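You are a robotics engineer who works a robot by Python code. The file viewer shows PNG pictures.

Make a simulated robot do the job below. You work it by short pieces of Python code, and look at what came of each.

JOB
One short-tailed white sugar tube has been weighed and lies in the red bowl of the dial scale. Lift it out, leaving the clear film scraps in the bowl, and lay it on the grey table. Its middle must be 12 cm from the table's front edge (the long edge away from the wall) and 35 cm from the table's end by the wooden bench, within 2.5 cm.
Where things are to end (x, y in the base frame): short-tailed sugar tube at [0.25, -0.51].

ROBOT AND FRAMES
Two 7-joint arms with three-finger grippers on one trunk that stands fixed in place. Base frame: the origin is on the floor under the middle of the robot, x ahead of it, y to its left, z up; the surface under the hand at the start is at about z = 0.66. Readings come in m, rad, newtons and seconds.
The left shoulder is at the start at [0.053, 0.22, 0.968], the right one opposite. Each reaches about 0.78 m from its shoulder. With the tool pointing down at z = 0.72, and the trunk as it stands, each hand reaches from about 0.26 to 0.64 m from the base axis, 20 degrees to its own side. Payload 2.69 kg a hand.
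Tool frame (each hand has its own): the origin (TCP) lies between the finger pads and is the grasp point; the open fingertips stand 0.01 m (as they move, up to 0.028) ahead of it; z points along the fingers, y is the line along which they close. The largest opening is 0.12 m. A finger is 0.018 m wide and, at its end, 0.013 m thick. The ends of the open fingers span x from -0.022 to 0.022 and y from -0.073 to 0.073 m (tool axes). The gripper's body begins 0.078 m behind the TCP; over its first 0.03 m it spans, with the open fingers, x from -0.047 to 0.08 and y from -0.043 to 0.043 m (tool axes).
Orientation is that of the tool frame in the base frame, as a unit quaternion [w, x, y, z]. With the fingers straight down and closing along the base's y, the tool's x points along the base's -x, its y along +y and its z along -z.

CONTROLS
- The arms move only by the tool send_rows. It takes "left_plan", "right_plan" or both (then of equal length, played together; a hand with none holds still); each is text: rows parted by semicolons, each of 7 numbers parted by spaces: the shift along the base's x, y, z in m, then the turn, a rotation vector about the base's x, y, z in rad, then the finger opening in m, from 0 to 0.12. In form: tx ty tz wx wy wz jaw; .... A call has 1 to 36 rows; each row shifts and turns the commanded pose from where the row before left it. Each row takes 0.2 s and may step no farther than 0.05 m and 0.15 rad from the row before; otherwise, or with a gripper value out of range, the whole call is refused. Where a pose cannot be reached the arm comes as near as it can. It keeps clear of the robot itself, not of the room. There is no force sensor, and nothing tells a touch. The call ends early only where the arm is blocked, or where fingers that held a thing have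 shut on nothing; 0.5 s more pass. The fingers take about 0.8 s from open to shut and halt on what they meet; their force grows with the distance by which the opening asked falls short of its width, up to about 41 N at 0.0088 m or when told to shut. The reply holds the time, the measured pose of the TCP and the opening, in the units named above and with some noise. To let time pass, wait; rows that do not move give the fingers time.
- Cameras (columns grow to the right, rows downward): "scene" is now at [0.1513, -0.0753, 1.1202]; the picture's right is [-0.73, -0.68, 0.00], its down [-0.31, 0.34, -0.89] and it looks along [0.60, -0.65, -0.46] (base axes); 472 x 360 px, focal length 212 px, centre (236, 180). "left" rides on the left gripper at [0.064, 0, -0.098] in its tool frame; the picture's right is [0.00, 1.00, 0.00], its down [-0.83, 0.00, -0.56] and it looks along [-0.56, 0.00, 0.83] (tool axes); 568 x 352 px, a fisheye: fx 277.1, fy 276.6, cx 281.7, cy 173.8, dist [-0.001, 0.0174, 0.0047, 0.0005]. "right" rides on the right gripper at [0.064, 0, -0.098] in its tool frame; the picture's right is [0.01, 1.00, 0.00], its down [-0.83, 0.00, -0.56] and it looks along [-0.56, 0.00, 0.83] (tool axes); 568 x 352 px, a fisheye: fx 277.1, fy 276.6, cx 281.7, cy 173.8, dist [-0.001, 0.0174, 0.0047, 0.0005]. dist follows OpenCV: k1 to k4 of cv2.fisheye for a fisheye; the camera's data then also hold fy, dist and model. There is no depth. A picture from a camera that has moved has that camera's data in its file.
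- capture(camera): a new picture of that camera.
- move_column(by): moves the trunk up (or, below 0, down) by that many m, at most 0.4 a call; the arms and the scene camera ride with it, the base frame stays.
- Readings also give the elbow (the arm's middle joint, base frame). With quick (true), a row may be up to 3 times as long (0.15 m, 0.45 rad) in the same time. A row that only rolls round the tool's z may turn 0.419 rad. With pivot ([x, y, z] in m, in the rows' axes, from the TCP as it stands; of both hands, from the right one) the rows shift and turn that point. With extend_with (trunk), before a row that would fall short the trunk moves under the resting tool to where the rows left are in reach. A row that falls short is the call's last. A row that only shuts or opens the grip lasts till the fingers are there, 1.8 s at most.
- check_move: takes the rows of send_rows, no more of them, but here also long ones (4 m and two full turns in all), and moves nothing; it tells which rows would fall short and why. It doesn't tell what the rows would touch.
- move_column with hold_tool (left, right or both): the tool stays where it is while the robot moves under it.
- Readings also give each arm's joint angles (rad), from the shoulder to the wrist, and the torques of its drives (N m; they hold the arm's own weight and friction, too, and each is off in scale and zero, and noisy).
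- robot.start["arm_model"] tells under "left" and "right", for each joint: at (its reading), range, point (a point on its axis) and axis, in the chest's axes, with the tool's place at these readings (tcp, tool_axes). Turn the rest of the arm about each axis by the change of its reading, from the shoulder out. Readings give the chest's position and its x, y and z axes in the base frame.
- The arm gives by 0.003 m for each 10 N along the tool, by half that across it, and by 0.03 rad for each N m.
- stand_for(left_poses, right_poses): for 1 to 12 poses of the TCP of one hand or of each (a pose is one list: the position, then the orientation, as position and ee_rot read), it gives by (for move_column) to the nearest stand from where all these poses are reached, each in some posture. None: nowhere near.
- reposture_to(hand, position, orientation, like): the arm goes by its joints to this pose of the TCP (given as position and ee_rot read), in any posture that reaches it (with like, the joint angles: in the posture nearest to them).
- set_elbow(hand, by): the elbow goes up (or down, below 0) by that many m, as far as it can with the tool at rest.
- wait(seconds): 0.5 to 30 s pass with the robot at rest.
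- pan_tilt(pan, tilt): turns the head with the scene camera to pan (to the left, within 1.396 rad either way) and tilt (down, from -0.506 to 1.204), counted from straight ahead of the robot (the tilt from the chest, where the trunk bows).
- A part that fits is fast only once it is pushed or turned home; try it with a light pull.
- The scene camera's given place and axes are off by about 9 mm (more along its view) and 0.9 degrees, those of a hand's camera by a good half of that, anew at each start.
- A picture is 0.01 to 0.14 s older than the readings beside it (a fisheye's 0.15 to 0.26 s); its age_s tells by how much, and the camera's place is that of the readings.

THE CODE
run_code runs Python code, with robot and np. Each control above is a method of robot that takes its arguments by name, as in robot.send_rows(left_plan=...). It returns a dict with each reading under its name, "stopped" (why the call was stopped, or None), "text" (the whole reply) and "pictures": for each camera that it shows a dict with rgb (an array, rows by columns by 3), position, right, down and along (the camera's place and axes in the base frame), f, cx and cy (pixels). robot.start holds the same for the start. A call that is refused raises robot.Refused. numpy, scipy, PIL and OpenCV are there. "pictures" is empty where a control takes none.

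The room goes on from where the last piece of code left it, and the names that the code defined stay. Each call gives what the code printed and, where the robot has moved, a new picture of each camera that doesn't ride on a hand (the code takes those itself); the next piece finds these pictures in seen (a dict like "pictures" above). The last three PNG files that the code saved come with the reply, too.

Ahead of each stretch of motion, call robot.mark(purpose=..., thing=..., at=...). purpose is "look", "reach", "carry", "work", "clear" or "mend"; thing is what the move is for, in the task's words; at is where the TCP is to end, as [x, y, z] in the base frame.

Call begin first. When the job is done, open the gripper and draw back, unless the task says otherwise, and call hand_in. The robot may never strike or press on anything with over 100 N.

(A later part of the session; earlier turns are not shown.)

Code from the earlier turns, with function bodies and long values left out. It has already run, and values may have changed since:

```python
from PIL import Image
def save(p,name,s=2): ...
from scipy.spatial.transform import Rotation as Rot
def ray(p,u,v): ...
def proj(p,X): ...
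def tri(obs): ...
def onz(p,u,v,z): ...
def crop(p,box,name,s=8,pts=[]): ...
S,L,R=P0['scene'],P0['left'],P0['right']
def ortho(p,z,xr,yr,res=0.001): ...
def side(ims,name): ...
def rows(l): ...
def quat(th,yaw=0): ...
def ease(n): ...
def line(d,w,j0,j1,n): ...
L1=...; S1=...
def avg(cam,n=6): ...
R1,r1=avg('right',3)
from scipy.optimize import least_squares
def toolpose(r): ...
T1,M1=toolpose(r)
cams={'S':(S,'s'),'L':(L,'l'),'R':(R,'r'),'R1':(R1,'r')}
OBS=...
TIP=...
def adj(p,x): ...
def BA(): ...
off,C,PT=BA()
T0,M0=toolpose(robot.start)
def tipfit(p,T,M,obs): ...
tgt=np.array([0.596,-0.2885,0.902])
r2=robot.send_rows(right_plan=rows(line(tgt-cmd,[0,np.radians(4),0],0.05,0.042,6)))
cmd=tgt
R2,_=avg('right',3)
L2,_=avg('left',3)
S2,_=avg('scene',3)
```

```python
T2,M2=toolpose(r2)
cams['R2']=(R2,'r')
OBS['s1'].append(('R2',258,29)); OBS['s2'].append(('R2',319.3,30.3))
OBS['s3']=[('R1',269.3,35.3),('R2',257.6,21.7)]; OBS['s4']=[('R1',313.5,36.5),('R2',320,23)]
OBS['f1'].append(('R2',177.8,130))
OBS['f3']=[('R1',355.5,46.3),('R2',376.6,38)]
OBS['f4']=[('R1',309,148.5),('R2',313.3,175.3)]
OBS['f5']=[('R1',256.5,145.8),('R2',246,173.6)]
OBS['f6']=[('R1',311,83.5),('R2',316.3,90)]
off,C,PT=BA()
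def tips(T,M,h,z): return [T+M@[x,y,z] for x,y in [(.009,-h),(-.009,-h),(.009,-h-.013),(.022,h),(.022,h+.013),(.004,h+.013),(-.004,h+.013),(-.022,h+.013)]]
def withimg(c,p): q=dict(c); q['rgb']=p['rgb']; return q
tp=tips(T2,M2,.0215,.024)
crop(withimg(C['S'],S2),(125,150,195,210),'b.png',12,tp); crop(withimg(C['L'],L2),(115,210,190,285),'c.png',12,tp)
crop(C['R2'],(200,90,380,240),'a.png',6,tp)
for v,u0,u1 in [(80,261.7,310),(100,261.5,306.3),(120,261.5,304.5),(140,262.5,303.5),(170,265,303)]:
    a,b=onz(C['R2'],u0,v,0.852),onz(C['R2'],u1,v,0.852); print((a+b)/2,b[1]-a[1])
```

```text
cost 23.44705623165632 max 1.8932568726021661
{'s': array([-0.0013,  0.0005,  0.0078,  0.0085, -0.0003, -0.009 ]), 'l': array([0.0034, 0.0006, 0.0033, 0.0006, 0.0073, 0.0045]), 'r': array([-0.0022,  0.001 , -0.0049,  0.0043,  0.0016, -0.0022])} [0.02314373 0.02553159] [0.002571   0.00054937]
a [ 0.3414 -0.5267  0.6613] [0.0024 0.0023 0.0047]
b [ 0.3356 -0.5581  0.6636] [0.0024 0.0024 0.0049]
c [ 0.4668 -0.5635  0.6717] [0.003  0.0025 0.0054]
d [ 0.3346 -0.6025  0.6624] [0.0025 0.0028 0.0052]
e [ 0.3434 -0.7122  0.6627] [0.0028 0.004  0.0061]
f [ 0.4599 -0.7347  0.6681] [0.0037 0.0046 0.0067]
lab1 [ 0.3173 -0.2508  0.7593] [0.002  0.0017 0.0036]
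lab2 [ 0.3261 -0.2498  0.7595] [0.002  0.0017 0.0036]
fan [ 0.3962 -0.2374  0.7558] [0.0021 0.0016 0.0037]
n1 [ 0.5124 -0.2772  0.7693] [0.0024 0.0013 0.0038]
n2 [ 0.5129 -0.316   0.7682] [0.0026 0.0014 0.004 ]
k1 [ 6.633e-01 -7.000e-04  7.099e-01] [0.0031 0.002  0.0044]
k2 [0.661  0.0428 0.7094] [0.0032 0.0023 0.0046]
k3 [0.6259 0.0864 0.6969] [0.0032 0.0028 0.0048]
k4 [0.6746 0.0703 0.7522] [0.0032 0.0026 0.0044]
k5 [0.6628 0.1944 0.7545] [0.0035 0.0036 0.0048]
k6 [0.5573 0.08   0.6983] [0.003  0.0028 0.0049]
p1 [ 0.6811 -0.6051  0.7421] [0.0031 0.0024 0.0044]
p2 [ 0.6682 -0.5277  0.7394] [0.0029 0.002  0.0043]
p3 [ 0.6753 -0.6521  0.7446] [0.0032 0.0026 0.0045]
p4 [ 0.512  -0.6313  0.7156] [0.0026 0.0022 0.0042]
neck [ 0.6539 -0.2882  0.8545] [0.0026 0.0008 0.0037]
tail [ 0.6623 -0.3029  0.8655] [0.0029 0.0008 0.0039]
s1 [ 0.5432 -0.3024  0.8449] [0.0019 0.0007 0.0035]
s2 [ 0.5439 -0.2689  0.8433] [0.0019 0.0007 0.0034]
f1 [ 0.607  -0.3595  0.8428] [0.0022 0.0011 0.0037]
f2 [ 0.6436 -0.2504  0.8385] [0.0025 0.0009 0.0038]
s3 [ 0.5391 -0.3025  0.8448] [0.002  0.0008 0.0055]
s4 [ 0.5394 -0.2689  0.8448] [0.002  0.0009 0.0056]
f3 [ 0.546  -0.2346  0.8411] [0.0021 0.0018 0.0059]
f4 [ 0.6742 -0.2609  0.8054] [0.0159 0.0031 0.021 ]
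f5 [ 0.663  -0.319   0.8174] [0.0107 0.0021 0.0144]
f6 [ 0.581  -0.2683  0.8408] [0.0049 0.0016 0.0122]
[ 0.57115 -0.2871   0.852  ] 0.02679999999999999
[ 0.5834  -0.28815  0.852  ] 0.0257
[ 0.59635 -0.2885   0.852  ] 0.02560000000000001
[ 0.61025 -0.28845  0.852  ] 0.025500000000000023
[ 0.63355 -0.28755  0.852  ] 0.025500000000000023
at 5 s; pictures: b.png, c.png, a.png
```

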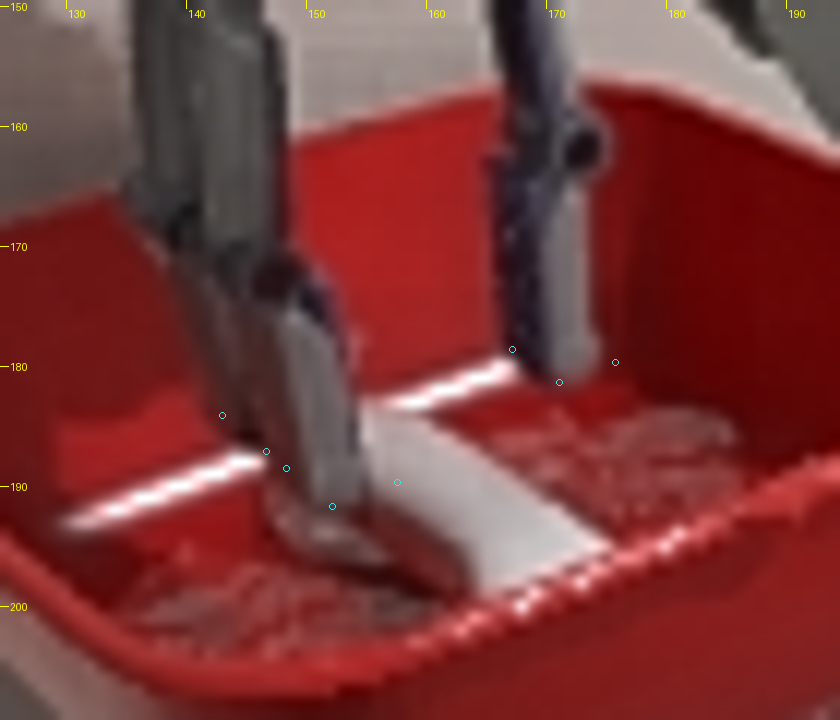

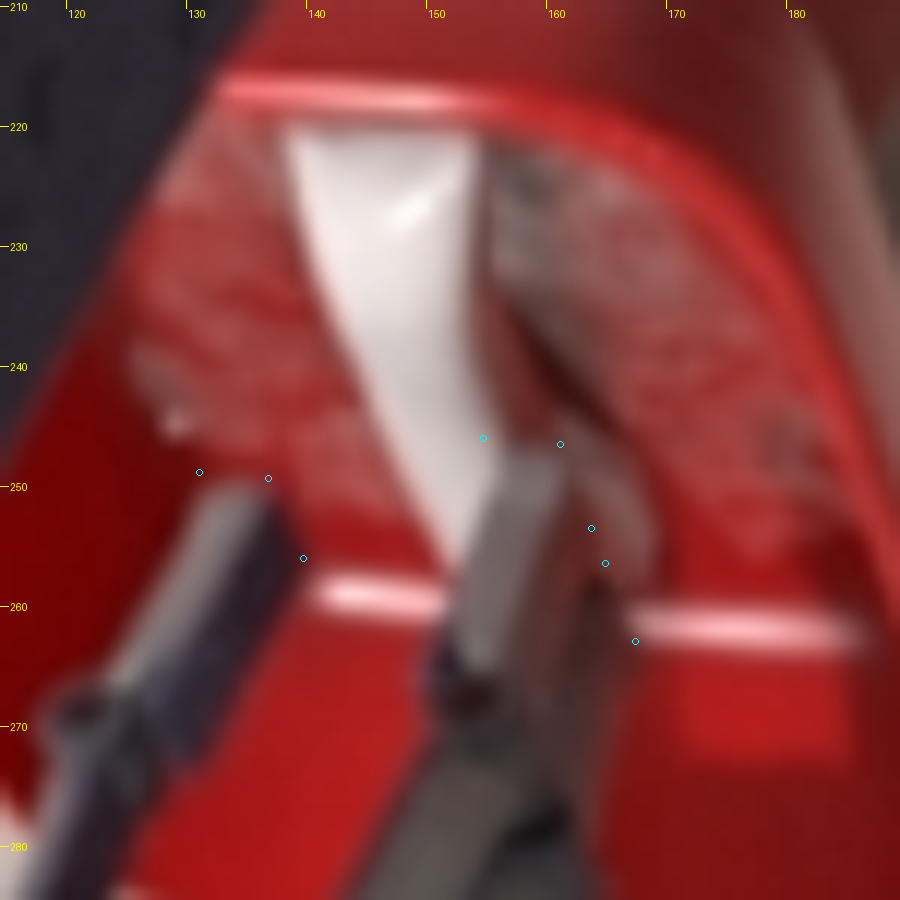

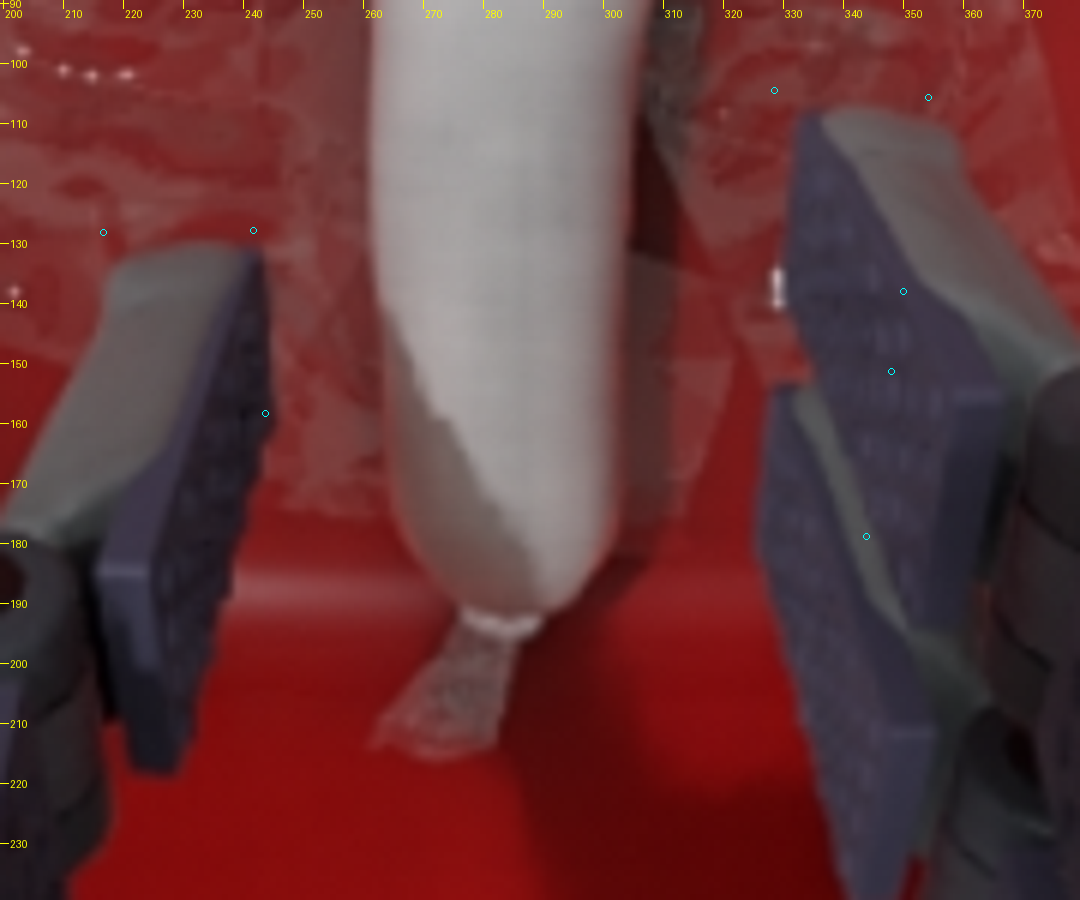

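```python
tgt=np.array([0.600,-0.2897,0.8715])
robot.mark(purpose='reach',thing='short-tailed sugar tube',at=tgt.tolist())
l=line(tgt-cmd,[0,0,0],0.042,0.042,4)+[[0,0,0,0,0,0,0.0195]]
r3=robot.send_rows(right_plan=rows(l)); cmd=tgt; print(r3['text'])
R3,_=avg('right',3); L3,_=avg('left',3); S3,_=avg('scene',3)
crop(R3,(140,0,430,260),'a.png',4); crop(S3,(115,140,225,260),'b.png',8); crop(L3,(90,200,210,320),'c.png',7)
```

```text
time: 6.6
left_position: [0.2779, -0.0422, 1.0868]
left_ee_rot: [0.0, 0.001, 1.0, -0.001]
left_gripper_width: 0.1197
left_joint angles: [2.962, 0.033, 1.67, 1.272, -0.686, -1.894, 1.44]
left_joint torques: [8.65, 4.49, 4.24, -3.54, -0.02, -0.03, 0.1]
left_elbow: [0.2314, 0.1994, 1.2018]
right_position: [0.5999, -0.2891, 0.8719]
right_ee_rot: [0.036, -0.001, 0.999, 0.001]
right_gripper_width: 0.0179
right_joint angles: [2.484, -0.093, -0.808, 0.634, 0.777, -1.492, -0.36]
right_joint torques: [15.66, 0.44, -2.57, -4.98, -0.18, 0.14, 0.14]
right_elbow: [0.3291, -0.2122, 1.0737]
right joints allow a turn about the tool's z of: [3.316, -2.793]
trunk travel left (down, up): [-0.339, 0.099]
chest position: [0.0368, -0.0003, 0.9753]
chest axes: [[0.8908, 0.0, -0.4544], [0.0, 1.0, 0.0], [0.4544, 0.0, 0.8908]]
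head pan, tilt: [-0.822, 0.476]
at 7 s; pictures: scene, a.png, b.png, c.png
```

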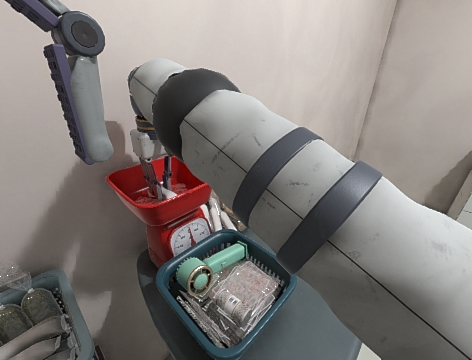

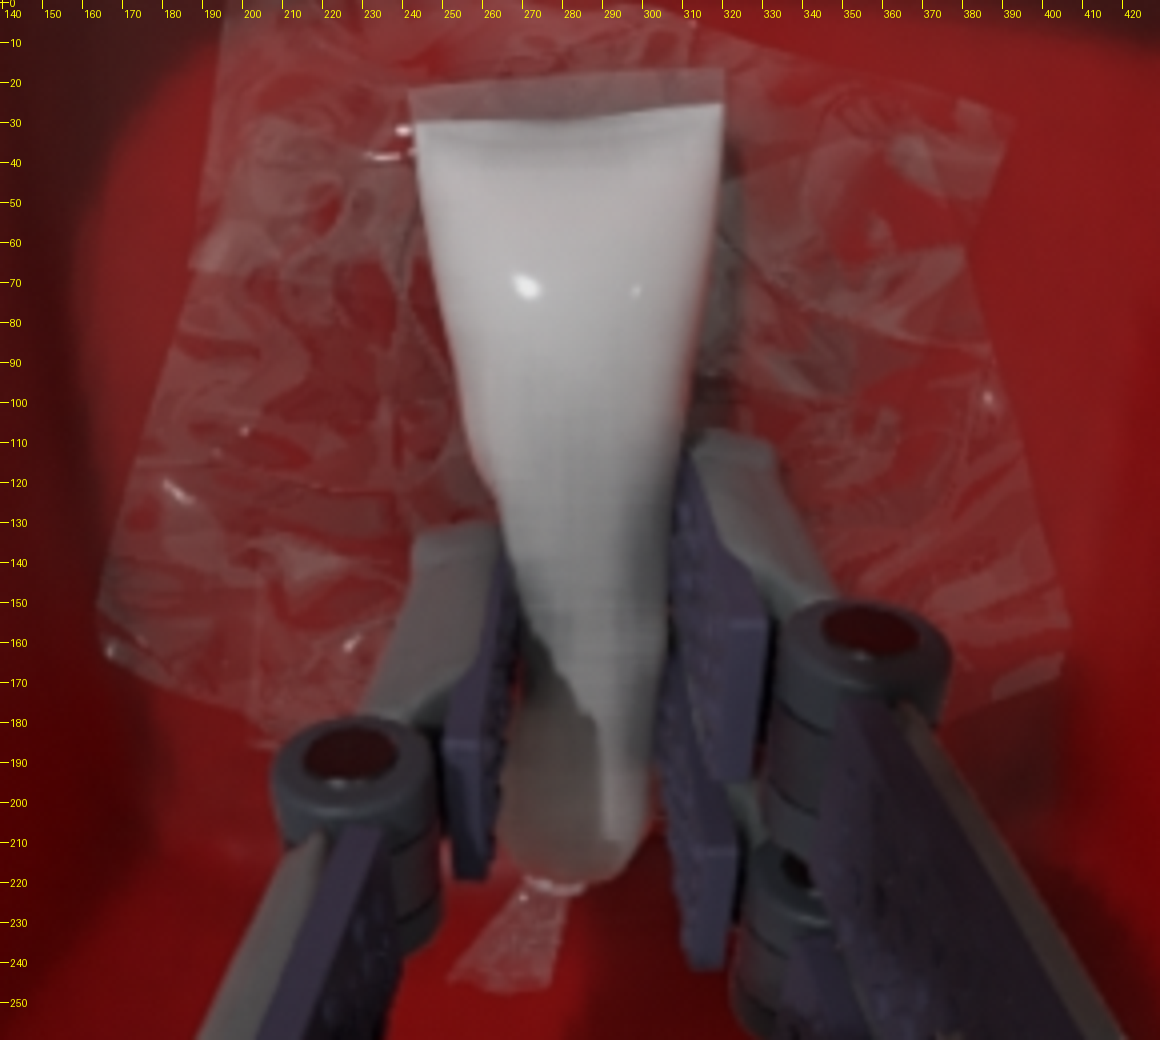

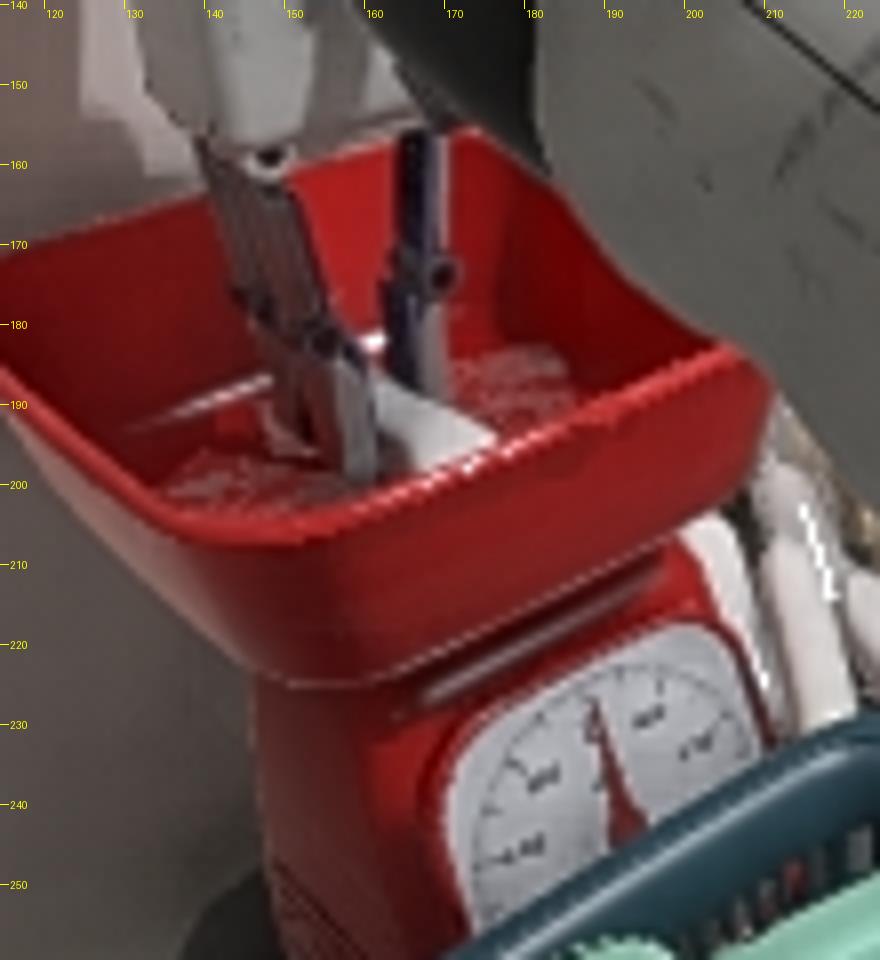

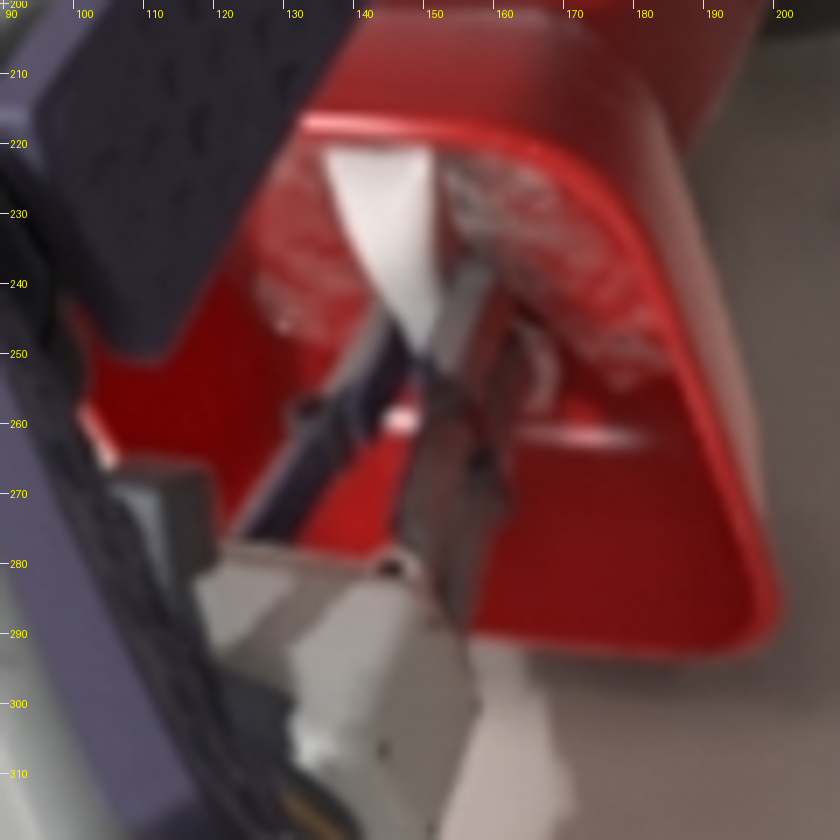

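```python
def bez(P,n):
    P=[np.array(p,float) for p in P]
    def f(t):
        Q=P
        while len(Q)>1: Q=[(1-t)*a+t*b for a,b in zip(Q[:-1],Q[1:])]
        return Q[0]
    ts=np.linspace(0,1,400); X=np.array([f(t) for t in ts]); s=np.r_[0,np.cumsum(np.linalg.norm(np.diff(X,axis=0),axis=1))]
    return np.array([f(t) for t in np.interp(ease(n)*s[-1],s,ts)])
tgt=np.array([0.572,-0.293,0.962])
X=bez([cmd,cmd+[0,0,0.05],tgt],7)
l=[list(d)+[0,0,0,0.0195] for d in np.diff(X,axis=0)]
c=robot.check_move(right_plan=rows(l))['text']; print(c)
if c.startswith('every'):
    robot.mark(purpose='carry',thing='short-tailed sugar tube',at=[0.25,-0.51,0.69])
    r4=robot.send_rows(right_plan=rows(l)); cmd=tgt; print(r4['text'])
    R4,_=avg('right',3); L4,_=avg('left',3); S4,_=avg('scene',3)
    save(R4,'a.png',2); crop(S4,(105,120,225,260),'b.png',7); crop(L4,(90,200,210,320),'c.png',7)
```

```text
every row is in reach
time: 10.7
left_position: [0.2778, -0.0421, 1.0868]
left_ee_rot: [0.0, 0.001, 1.0, -0.001]
left_gripper_width: 0.1197
left_joint angles: [2.962, 0.033, 1.67, 1.272, -0.686, -1.894, 1.44]
left_joint torques: [8.71, 4.35, 4.19, -3.14, -0.04, 0.0, 0.12]
left_elbow: [0.2314, 0.1994, 1.2018]
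right_position: [0.5723, -0.2925, 0.9628]
right_ee_rot: [0.036, 0.0, 0.999, 0.001]
right_gripper_width: 0.0179
right_joint angles: [2.644, -0.075, -0.812, 0.593, 0.717, -1.67, -0.351]
right_joint torques: [14.35, 0.32, -2.34, -5.19, -0.2, 0.03, 0.17]
right_elbow: [0.3045, -0.2185, 1.1152]
right joints allow a turn about the tool's z of: [3.316, -2.793]
trunk travel left (down, up): [-0.339, 0.099]
chest position: [0.0366, -0.0002, 0.9753]
chest axes: [[0.8909, 0.0, -0.4543], [0.0, 1.0, -0.0001], [0.4543, 0.0001, 0.8909]]
head pan, tilt: [-0.822, 0.476]
at 11 s; pictures: scene, a.png, b.png, c.png
```

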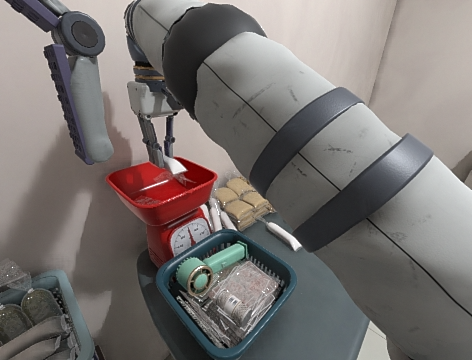

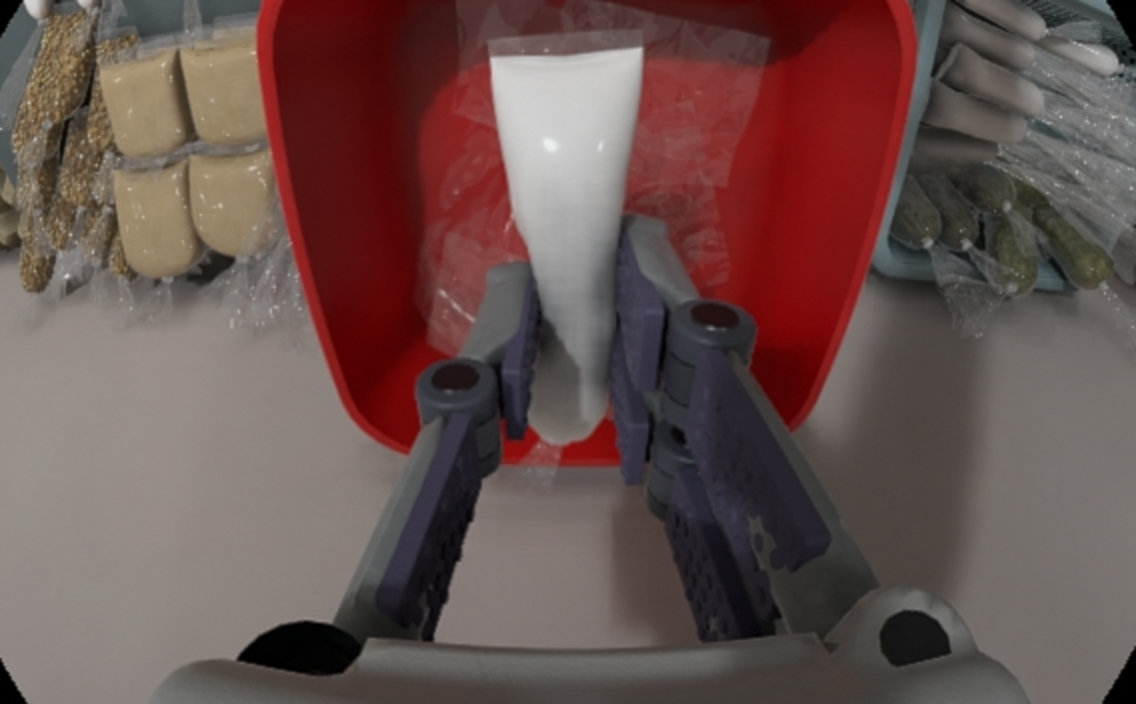

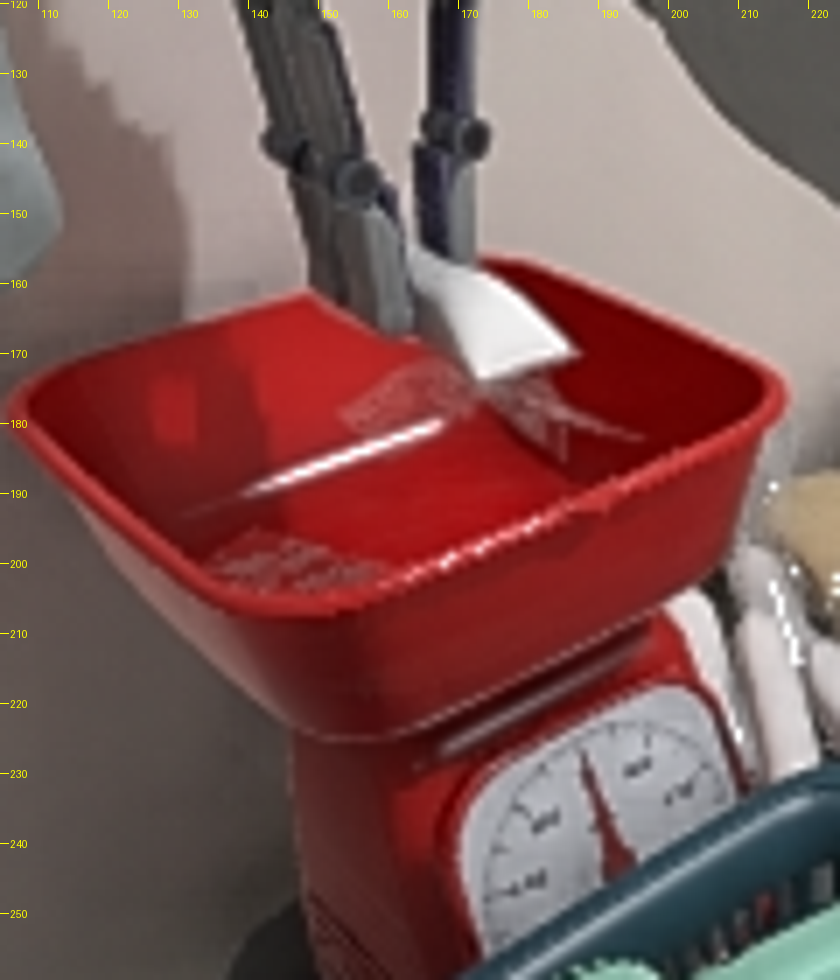

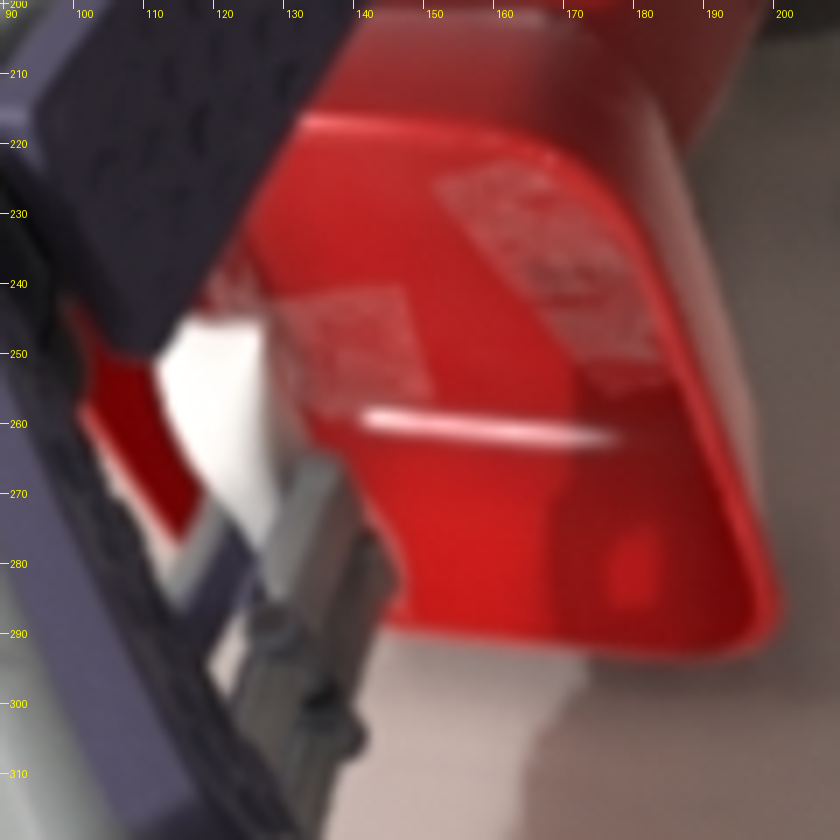

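```python
R5,_=avg('right',6); L5,_=avg('left',6); S5,q=avg('scene',6); print(q.get('time'))
def enh(p,lo=20,hi=130):
    q=dict(p); g=p['rgb'][...,1].astype(float); g=np.clip((g-lo)/(hi-lo),0,1)*255; q['rgb']=np.stack([g]*3,-1).astype('u1'); return q
crop(enh(R5,15,110),(180,0,410,250),'a.png',5); crop(S5,(125,145,210,210),'b.png',12); crop(L5,(100,210,195,295),'c.png',10)
```

```text
None
at 12 s; pictures: a.png, b.png, c.png
```

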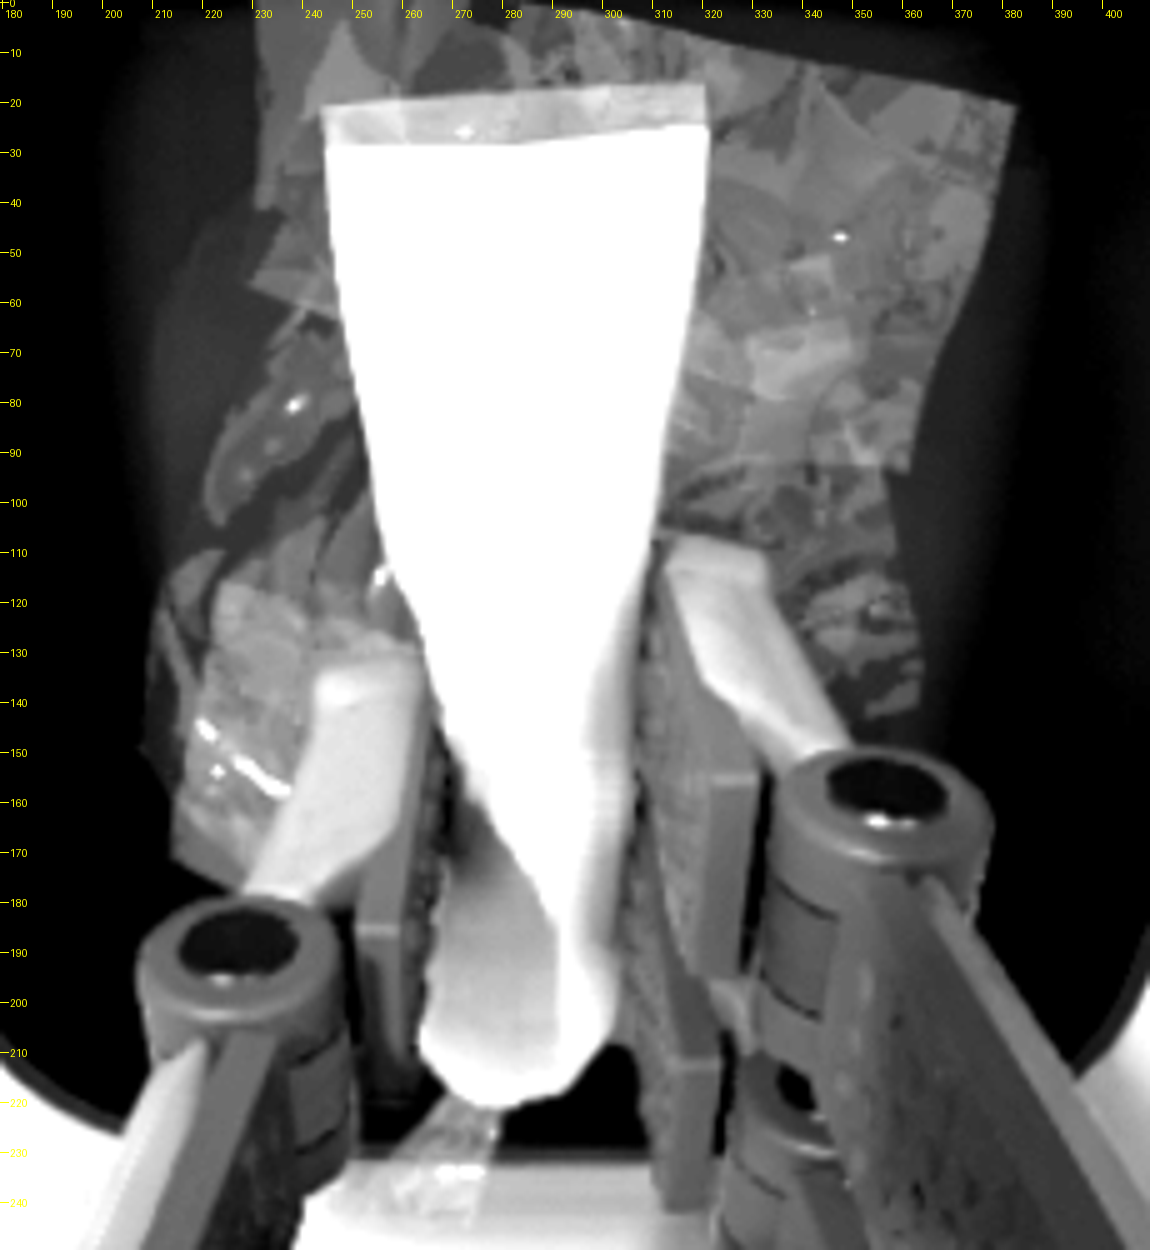

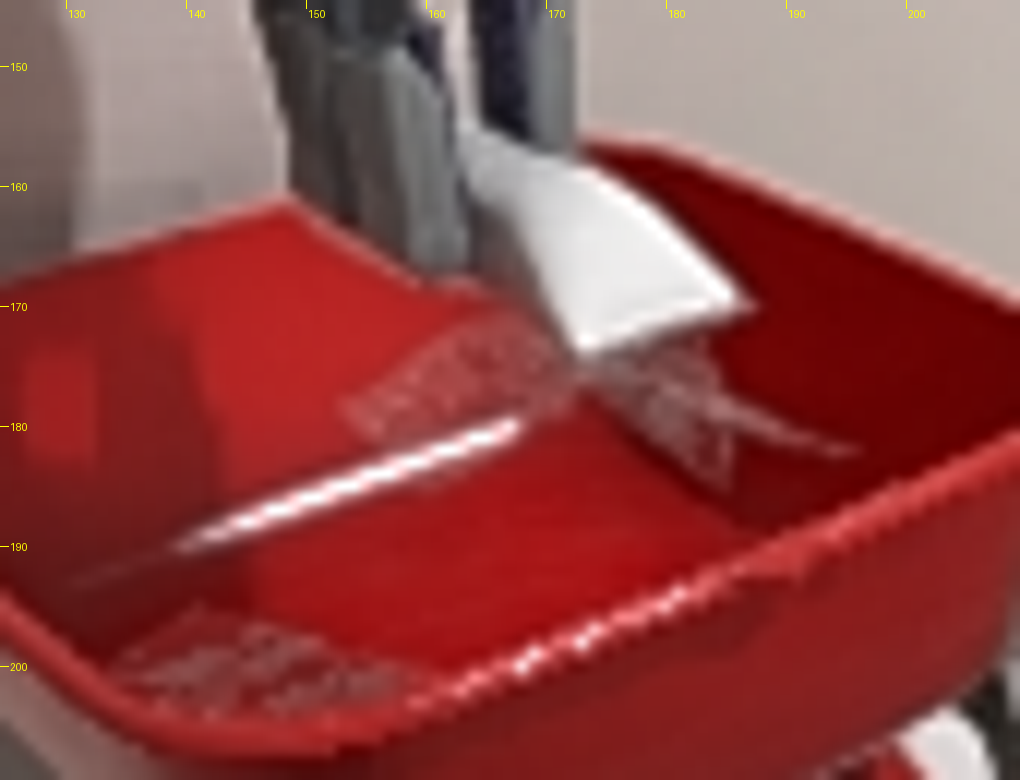

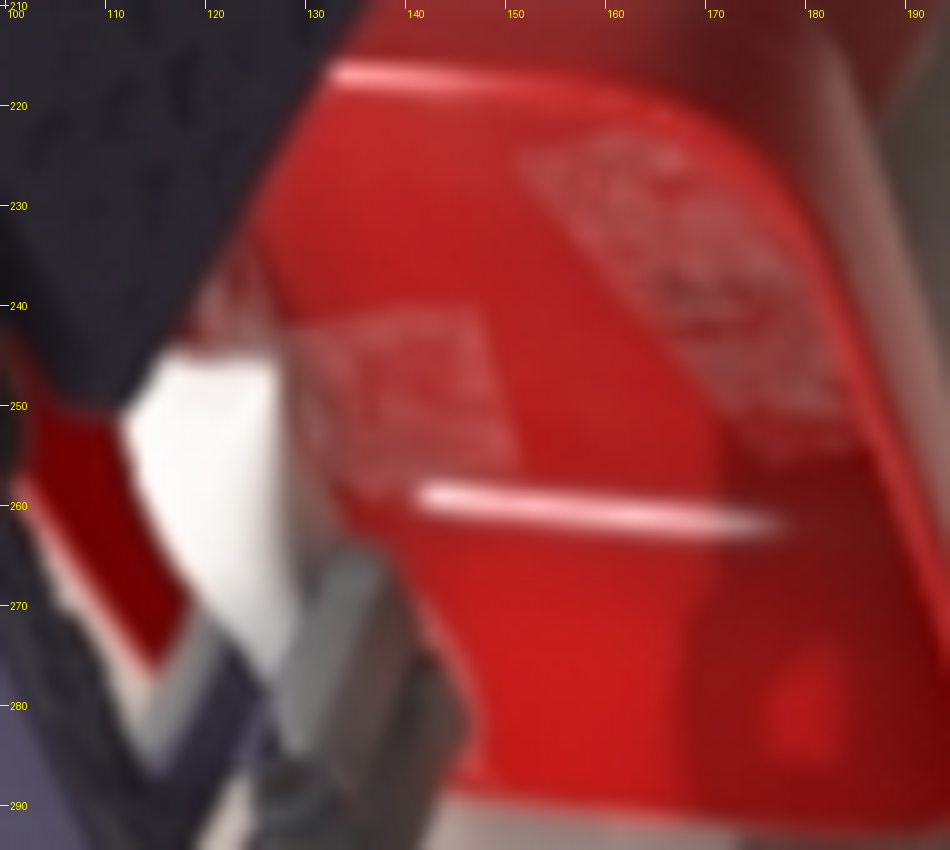

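```python
cR=lambda p: adj(p,off['r']); cL=lambda p: adj(p,off['l']); cS=lambda p: adj(p,off['s'])
side([ortho(enh(cR(p),15,100),0.841,(0.50,0.68),(-0.37,-0.21),0.00028) for p in (R1,R2,R3)],'a.png')
def cr(p,box,s):
    crop(p,box,'/tmp/t.png',s); return Image.open('/tmp/t.png').copy()
side([cr(enh(p,15,160),(120,212,192,275),8) for p in (L1,L2,L3)],'b.png')
side([cr(enh(p,15,160),(128,170,192,212),9) for p in (S1,S2,S3)],'c.png')
print(tri([(cR(R5),383,21),(cL(L5),147,240.5)]),tri([(cR(R5),361.5,94),(cL(L5),151.5,256),(cS(S5),153,178.5)]))
print(tri([(cR(R5),321,25),(cL(L5),127.3,245.5),(cS(S5),173,174)]))
```

```text
(array([ 0.5107, -0.2439,  0.9204]), [array([1.5, 1.9]), array([-0.6, -0.6])]) (array([ 0.5522, -0.2506,  0.9181]), [array([0.2, 0.3]), array([-0. , -0.1]), array([ 0., -0.])])
(array([ 0.5144, -0.2768,  0.9316]), [array([2.1, 1.8]), array([-0.4, -0.2]), array([0.3, 0.1])])
at 12 s; pictures: b.png, t.png, c.png
```

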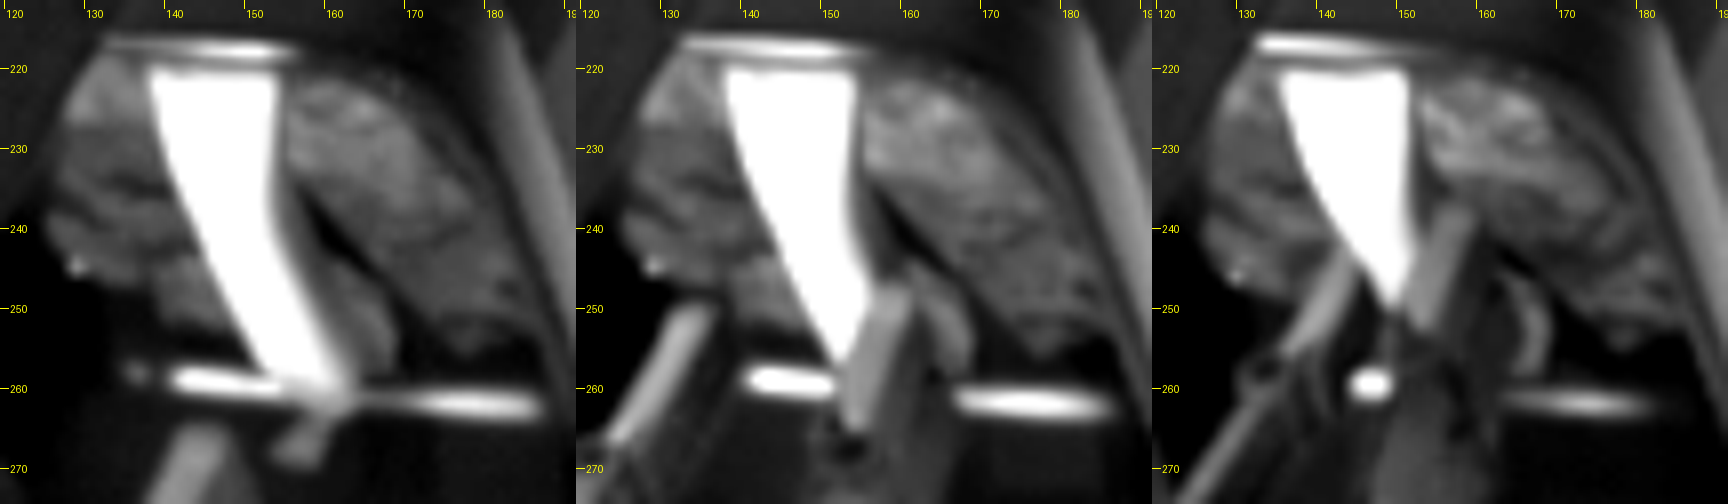

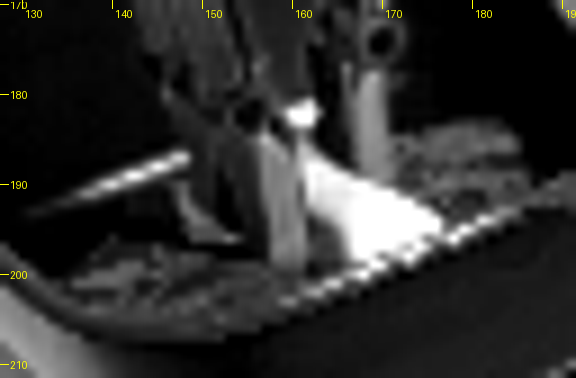

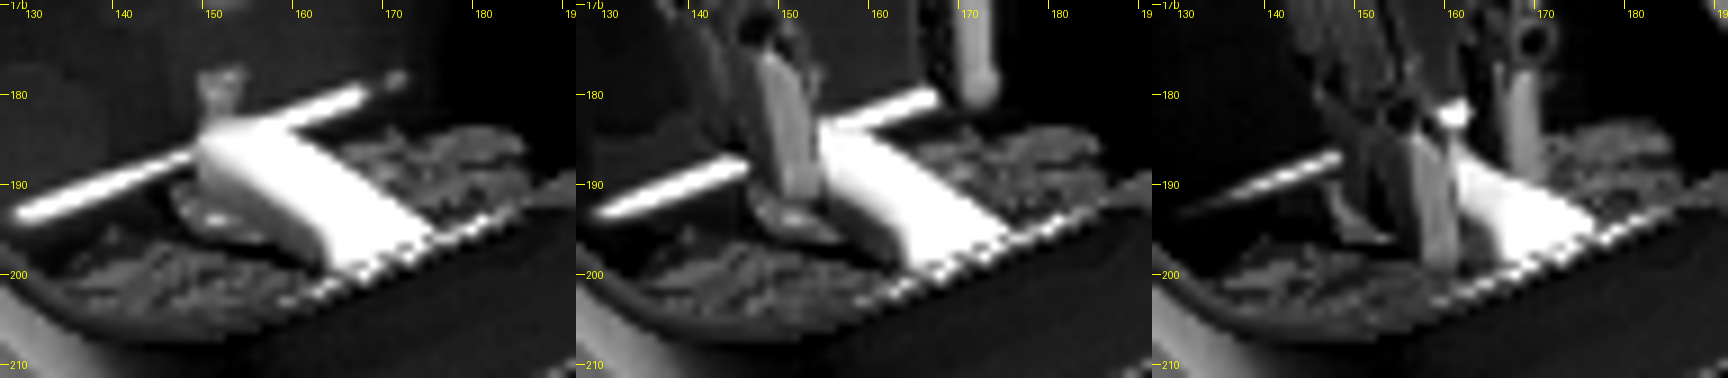

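View /workdir/runs/start0/a.png

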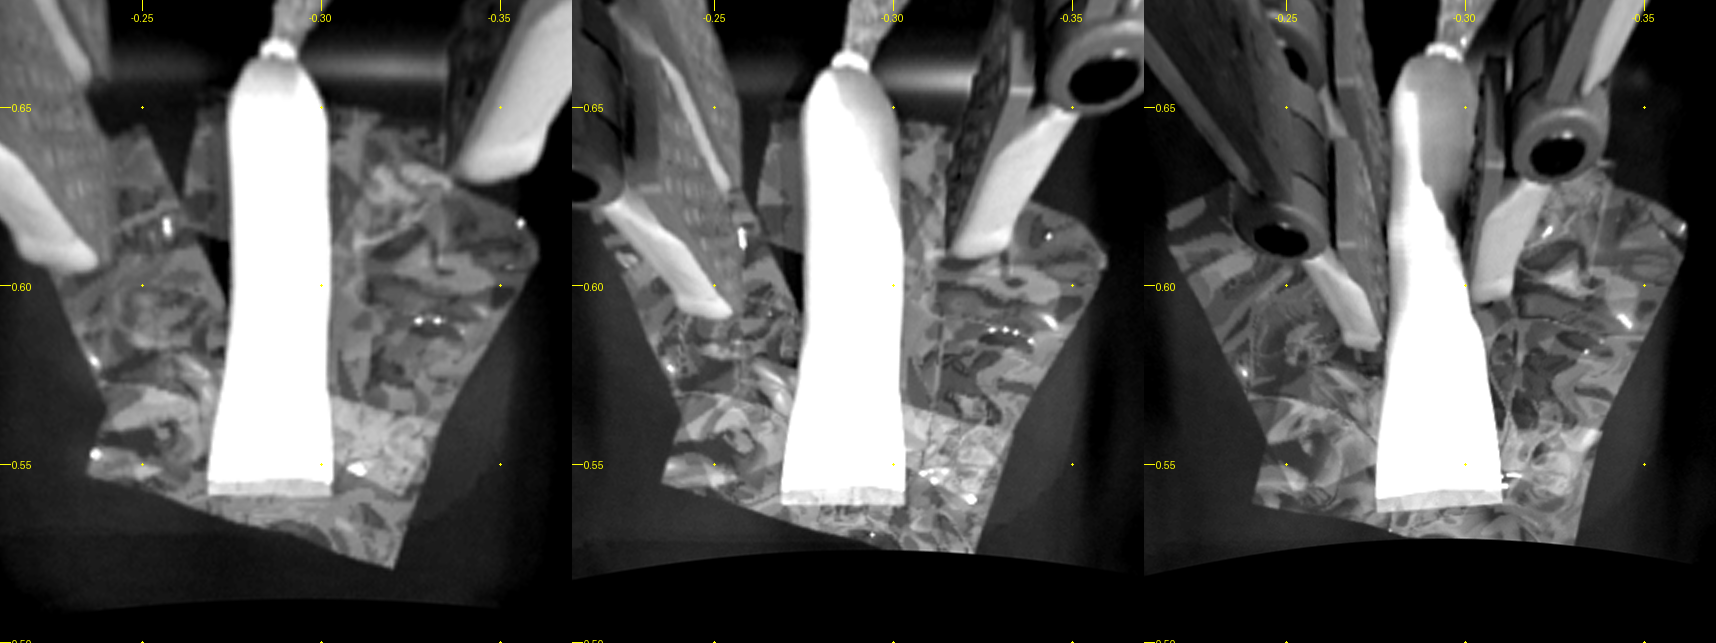

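```python
robot.mark(purpose='mend',thing='clear film scraps',at=cmd.tolist())
w=robot.wait(seconds=3)
R6,_=avg('right',3); L6,_=avg('left',3); S6,q=avg('scene',3)
def cr(p,box,s):
    im=Image.fromarray(p['rgb']).crop(box); return im.resize((im.width*s,im.height*s),Image.BICUBIC)
side([cr(enh(p,15,110),(190,0,400,250),3) for p in (R4,R5,R6)],'a.png'); side([cr(p,(125,145,210,210),8) for p in (S4,S6)],'b.png')
crop(enh(R1,15,90),(195,0,375,170),'c.png',6)
```

```text
at 15 s; pictures: scene, a.png, b.png, c.png
```

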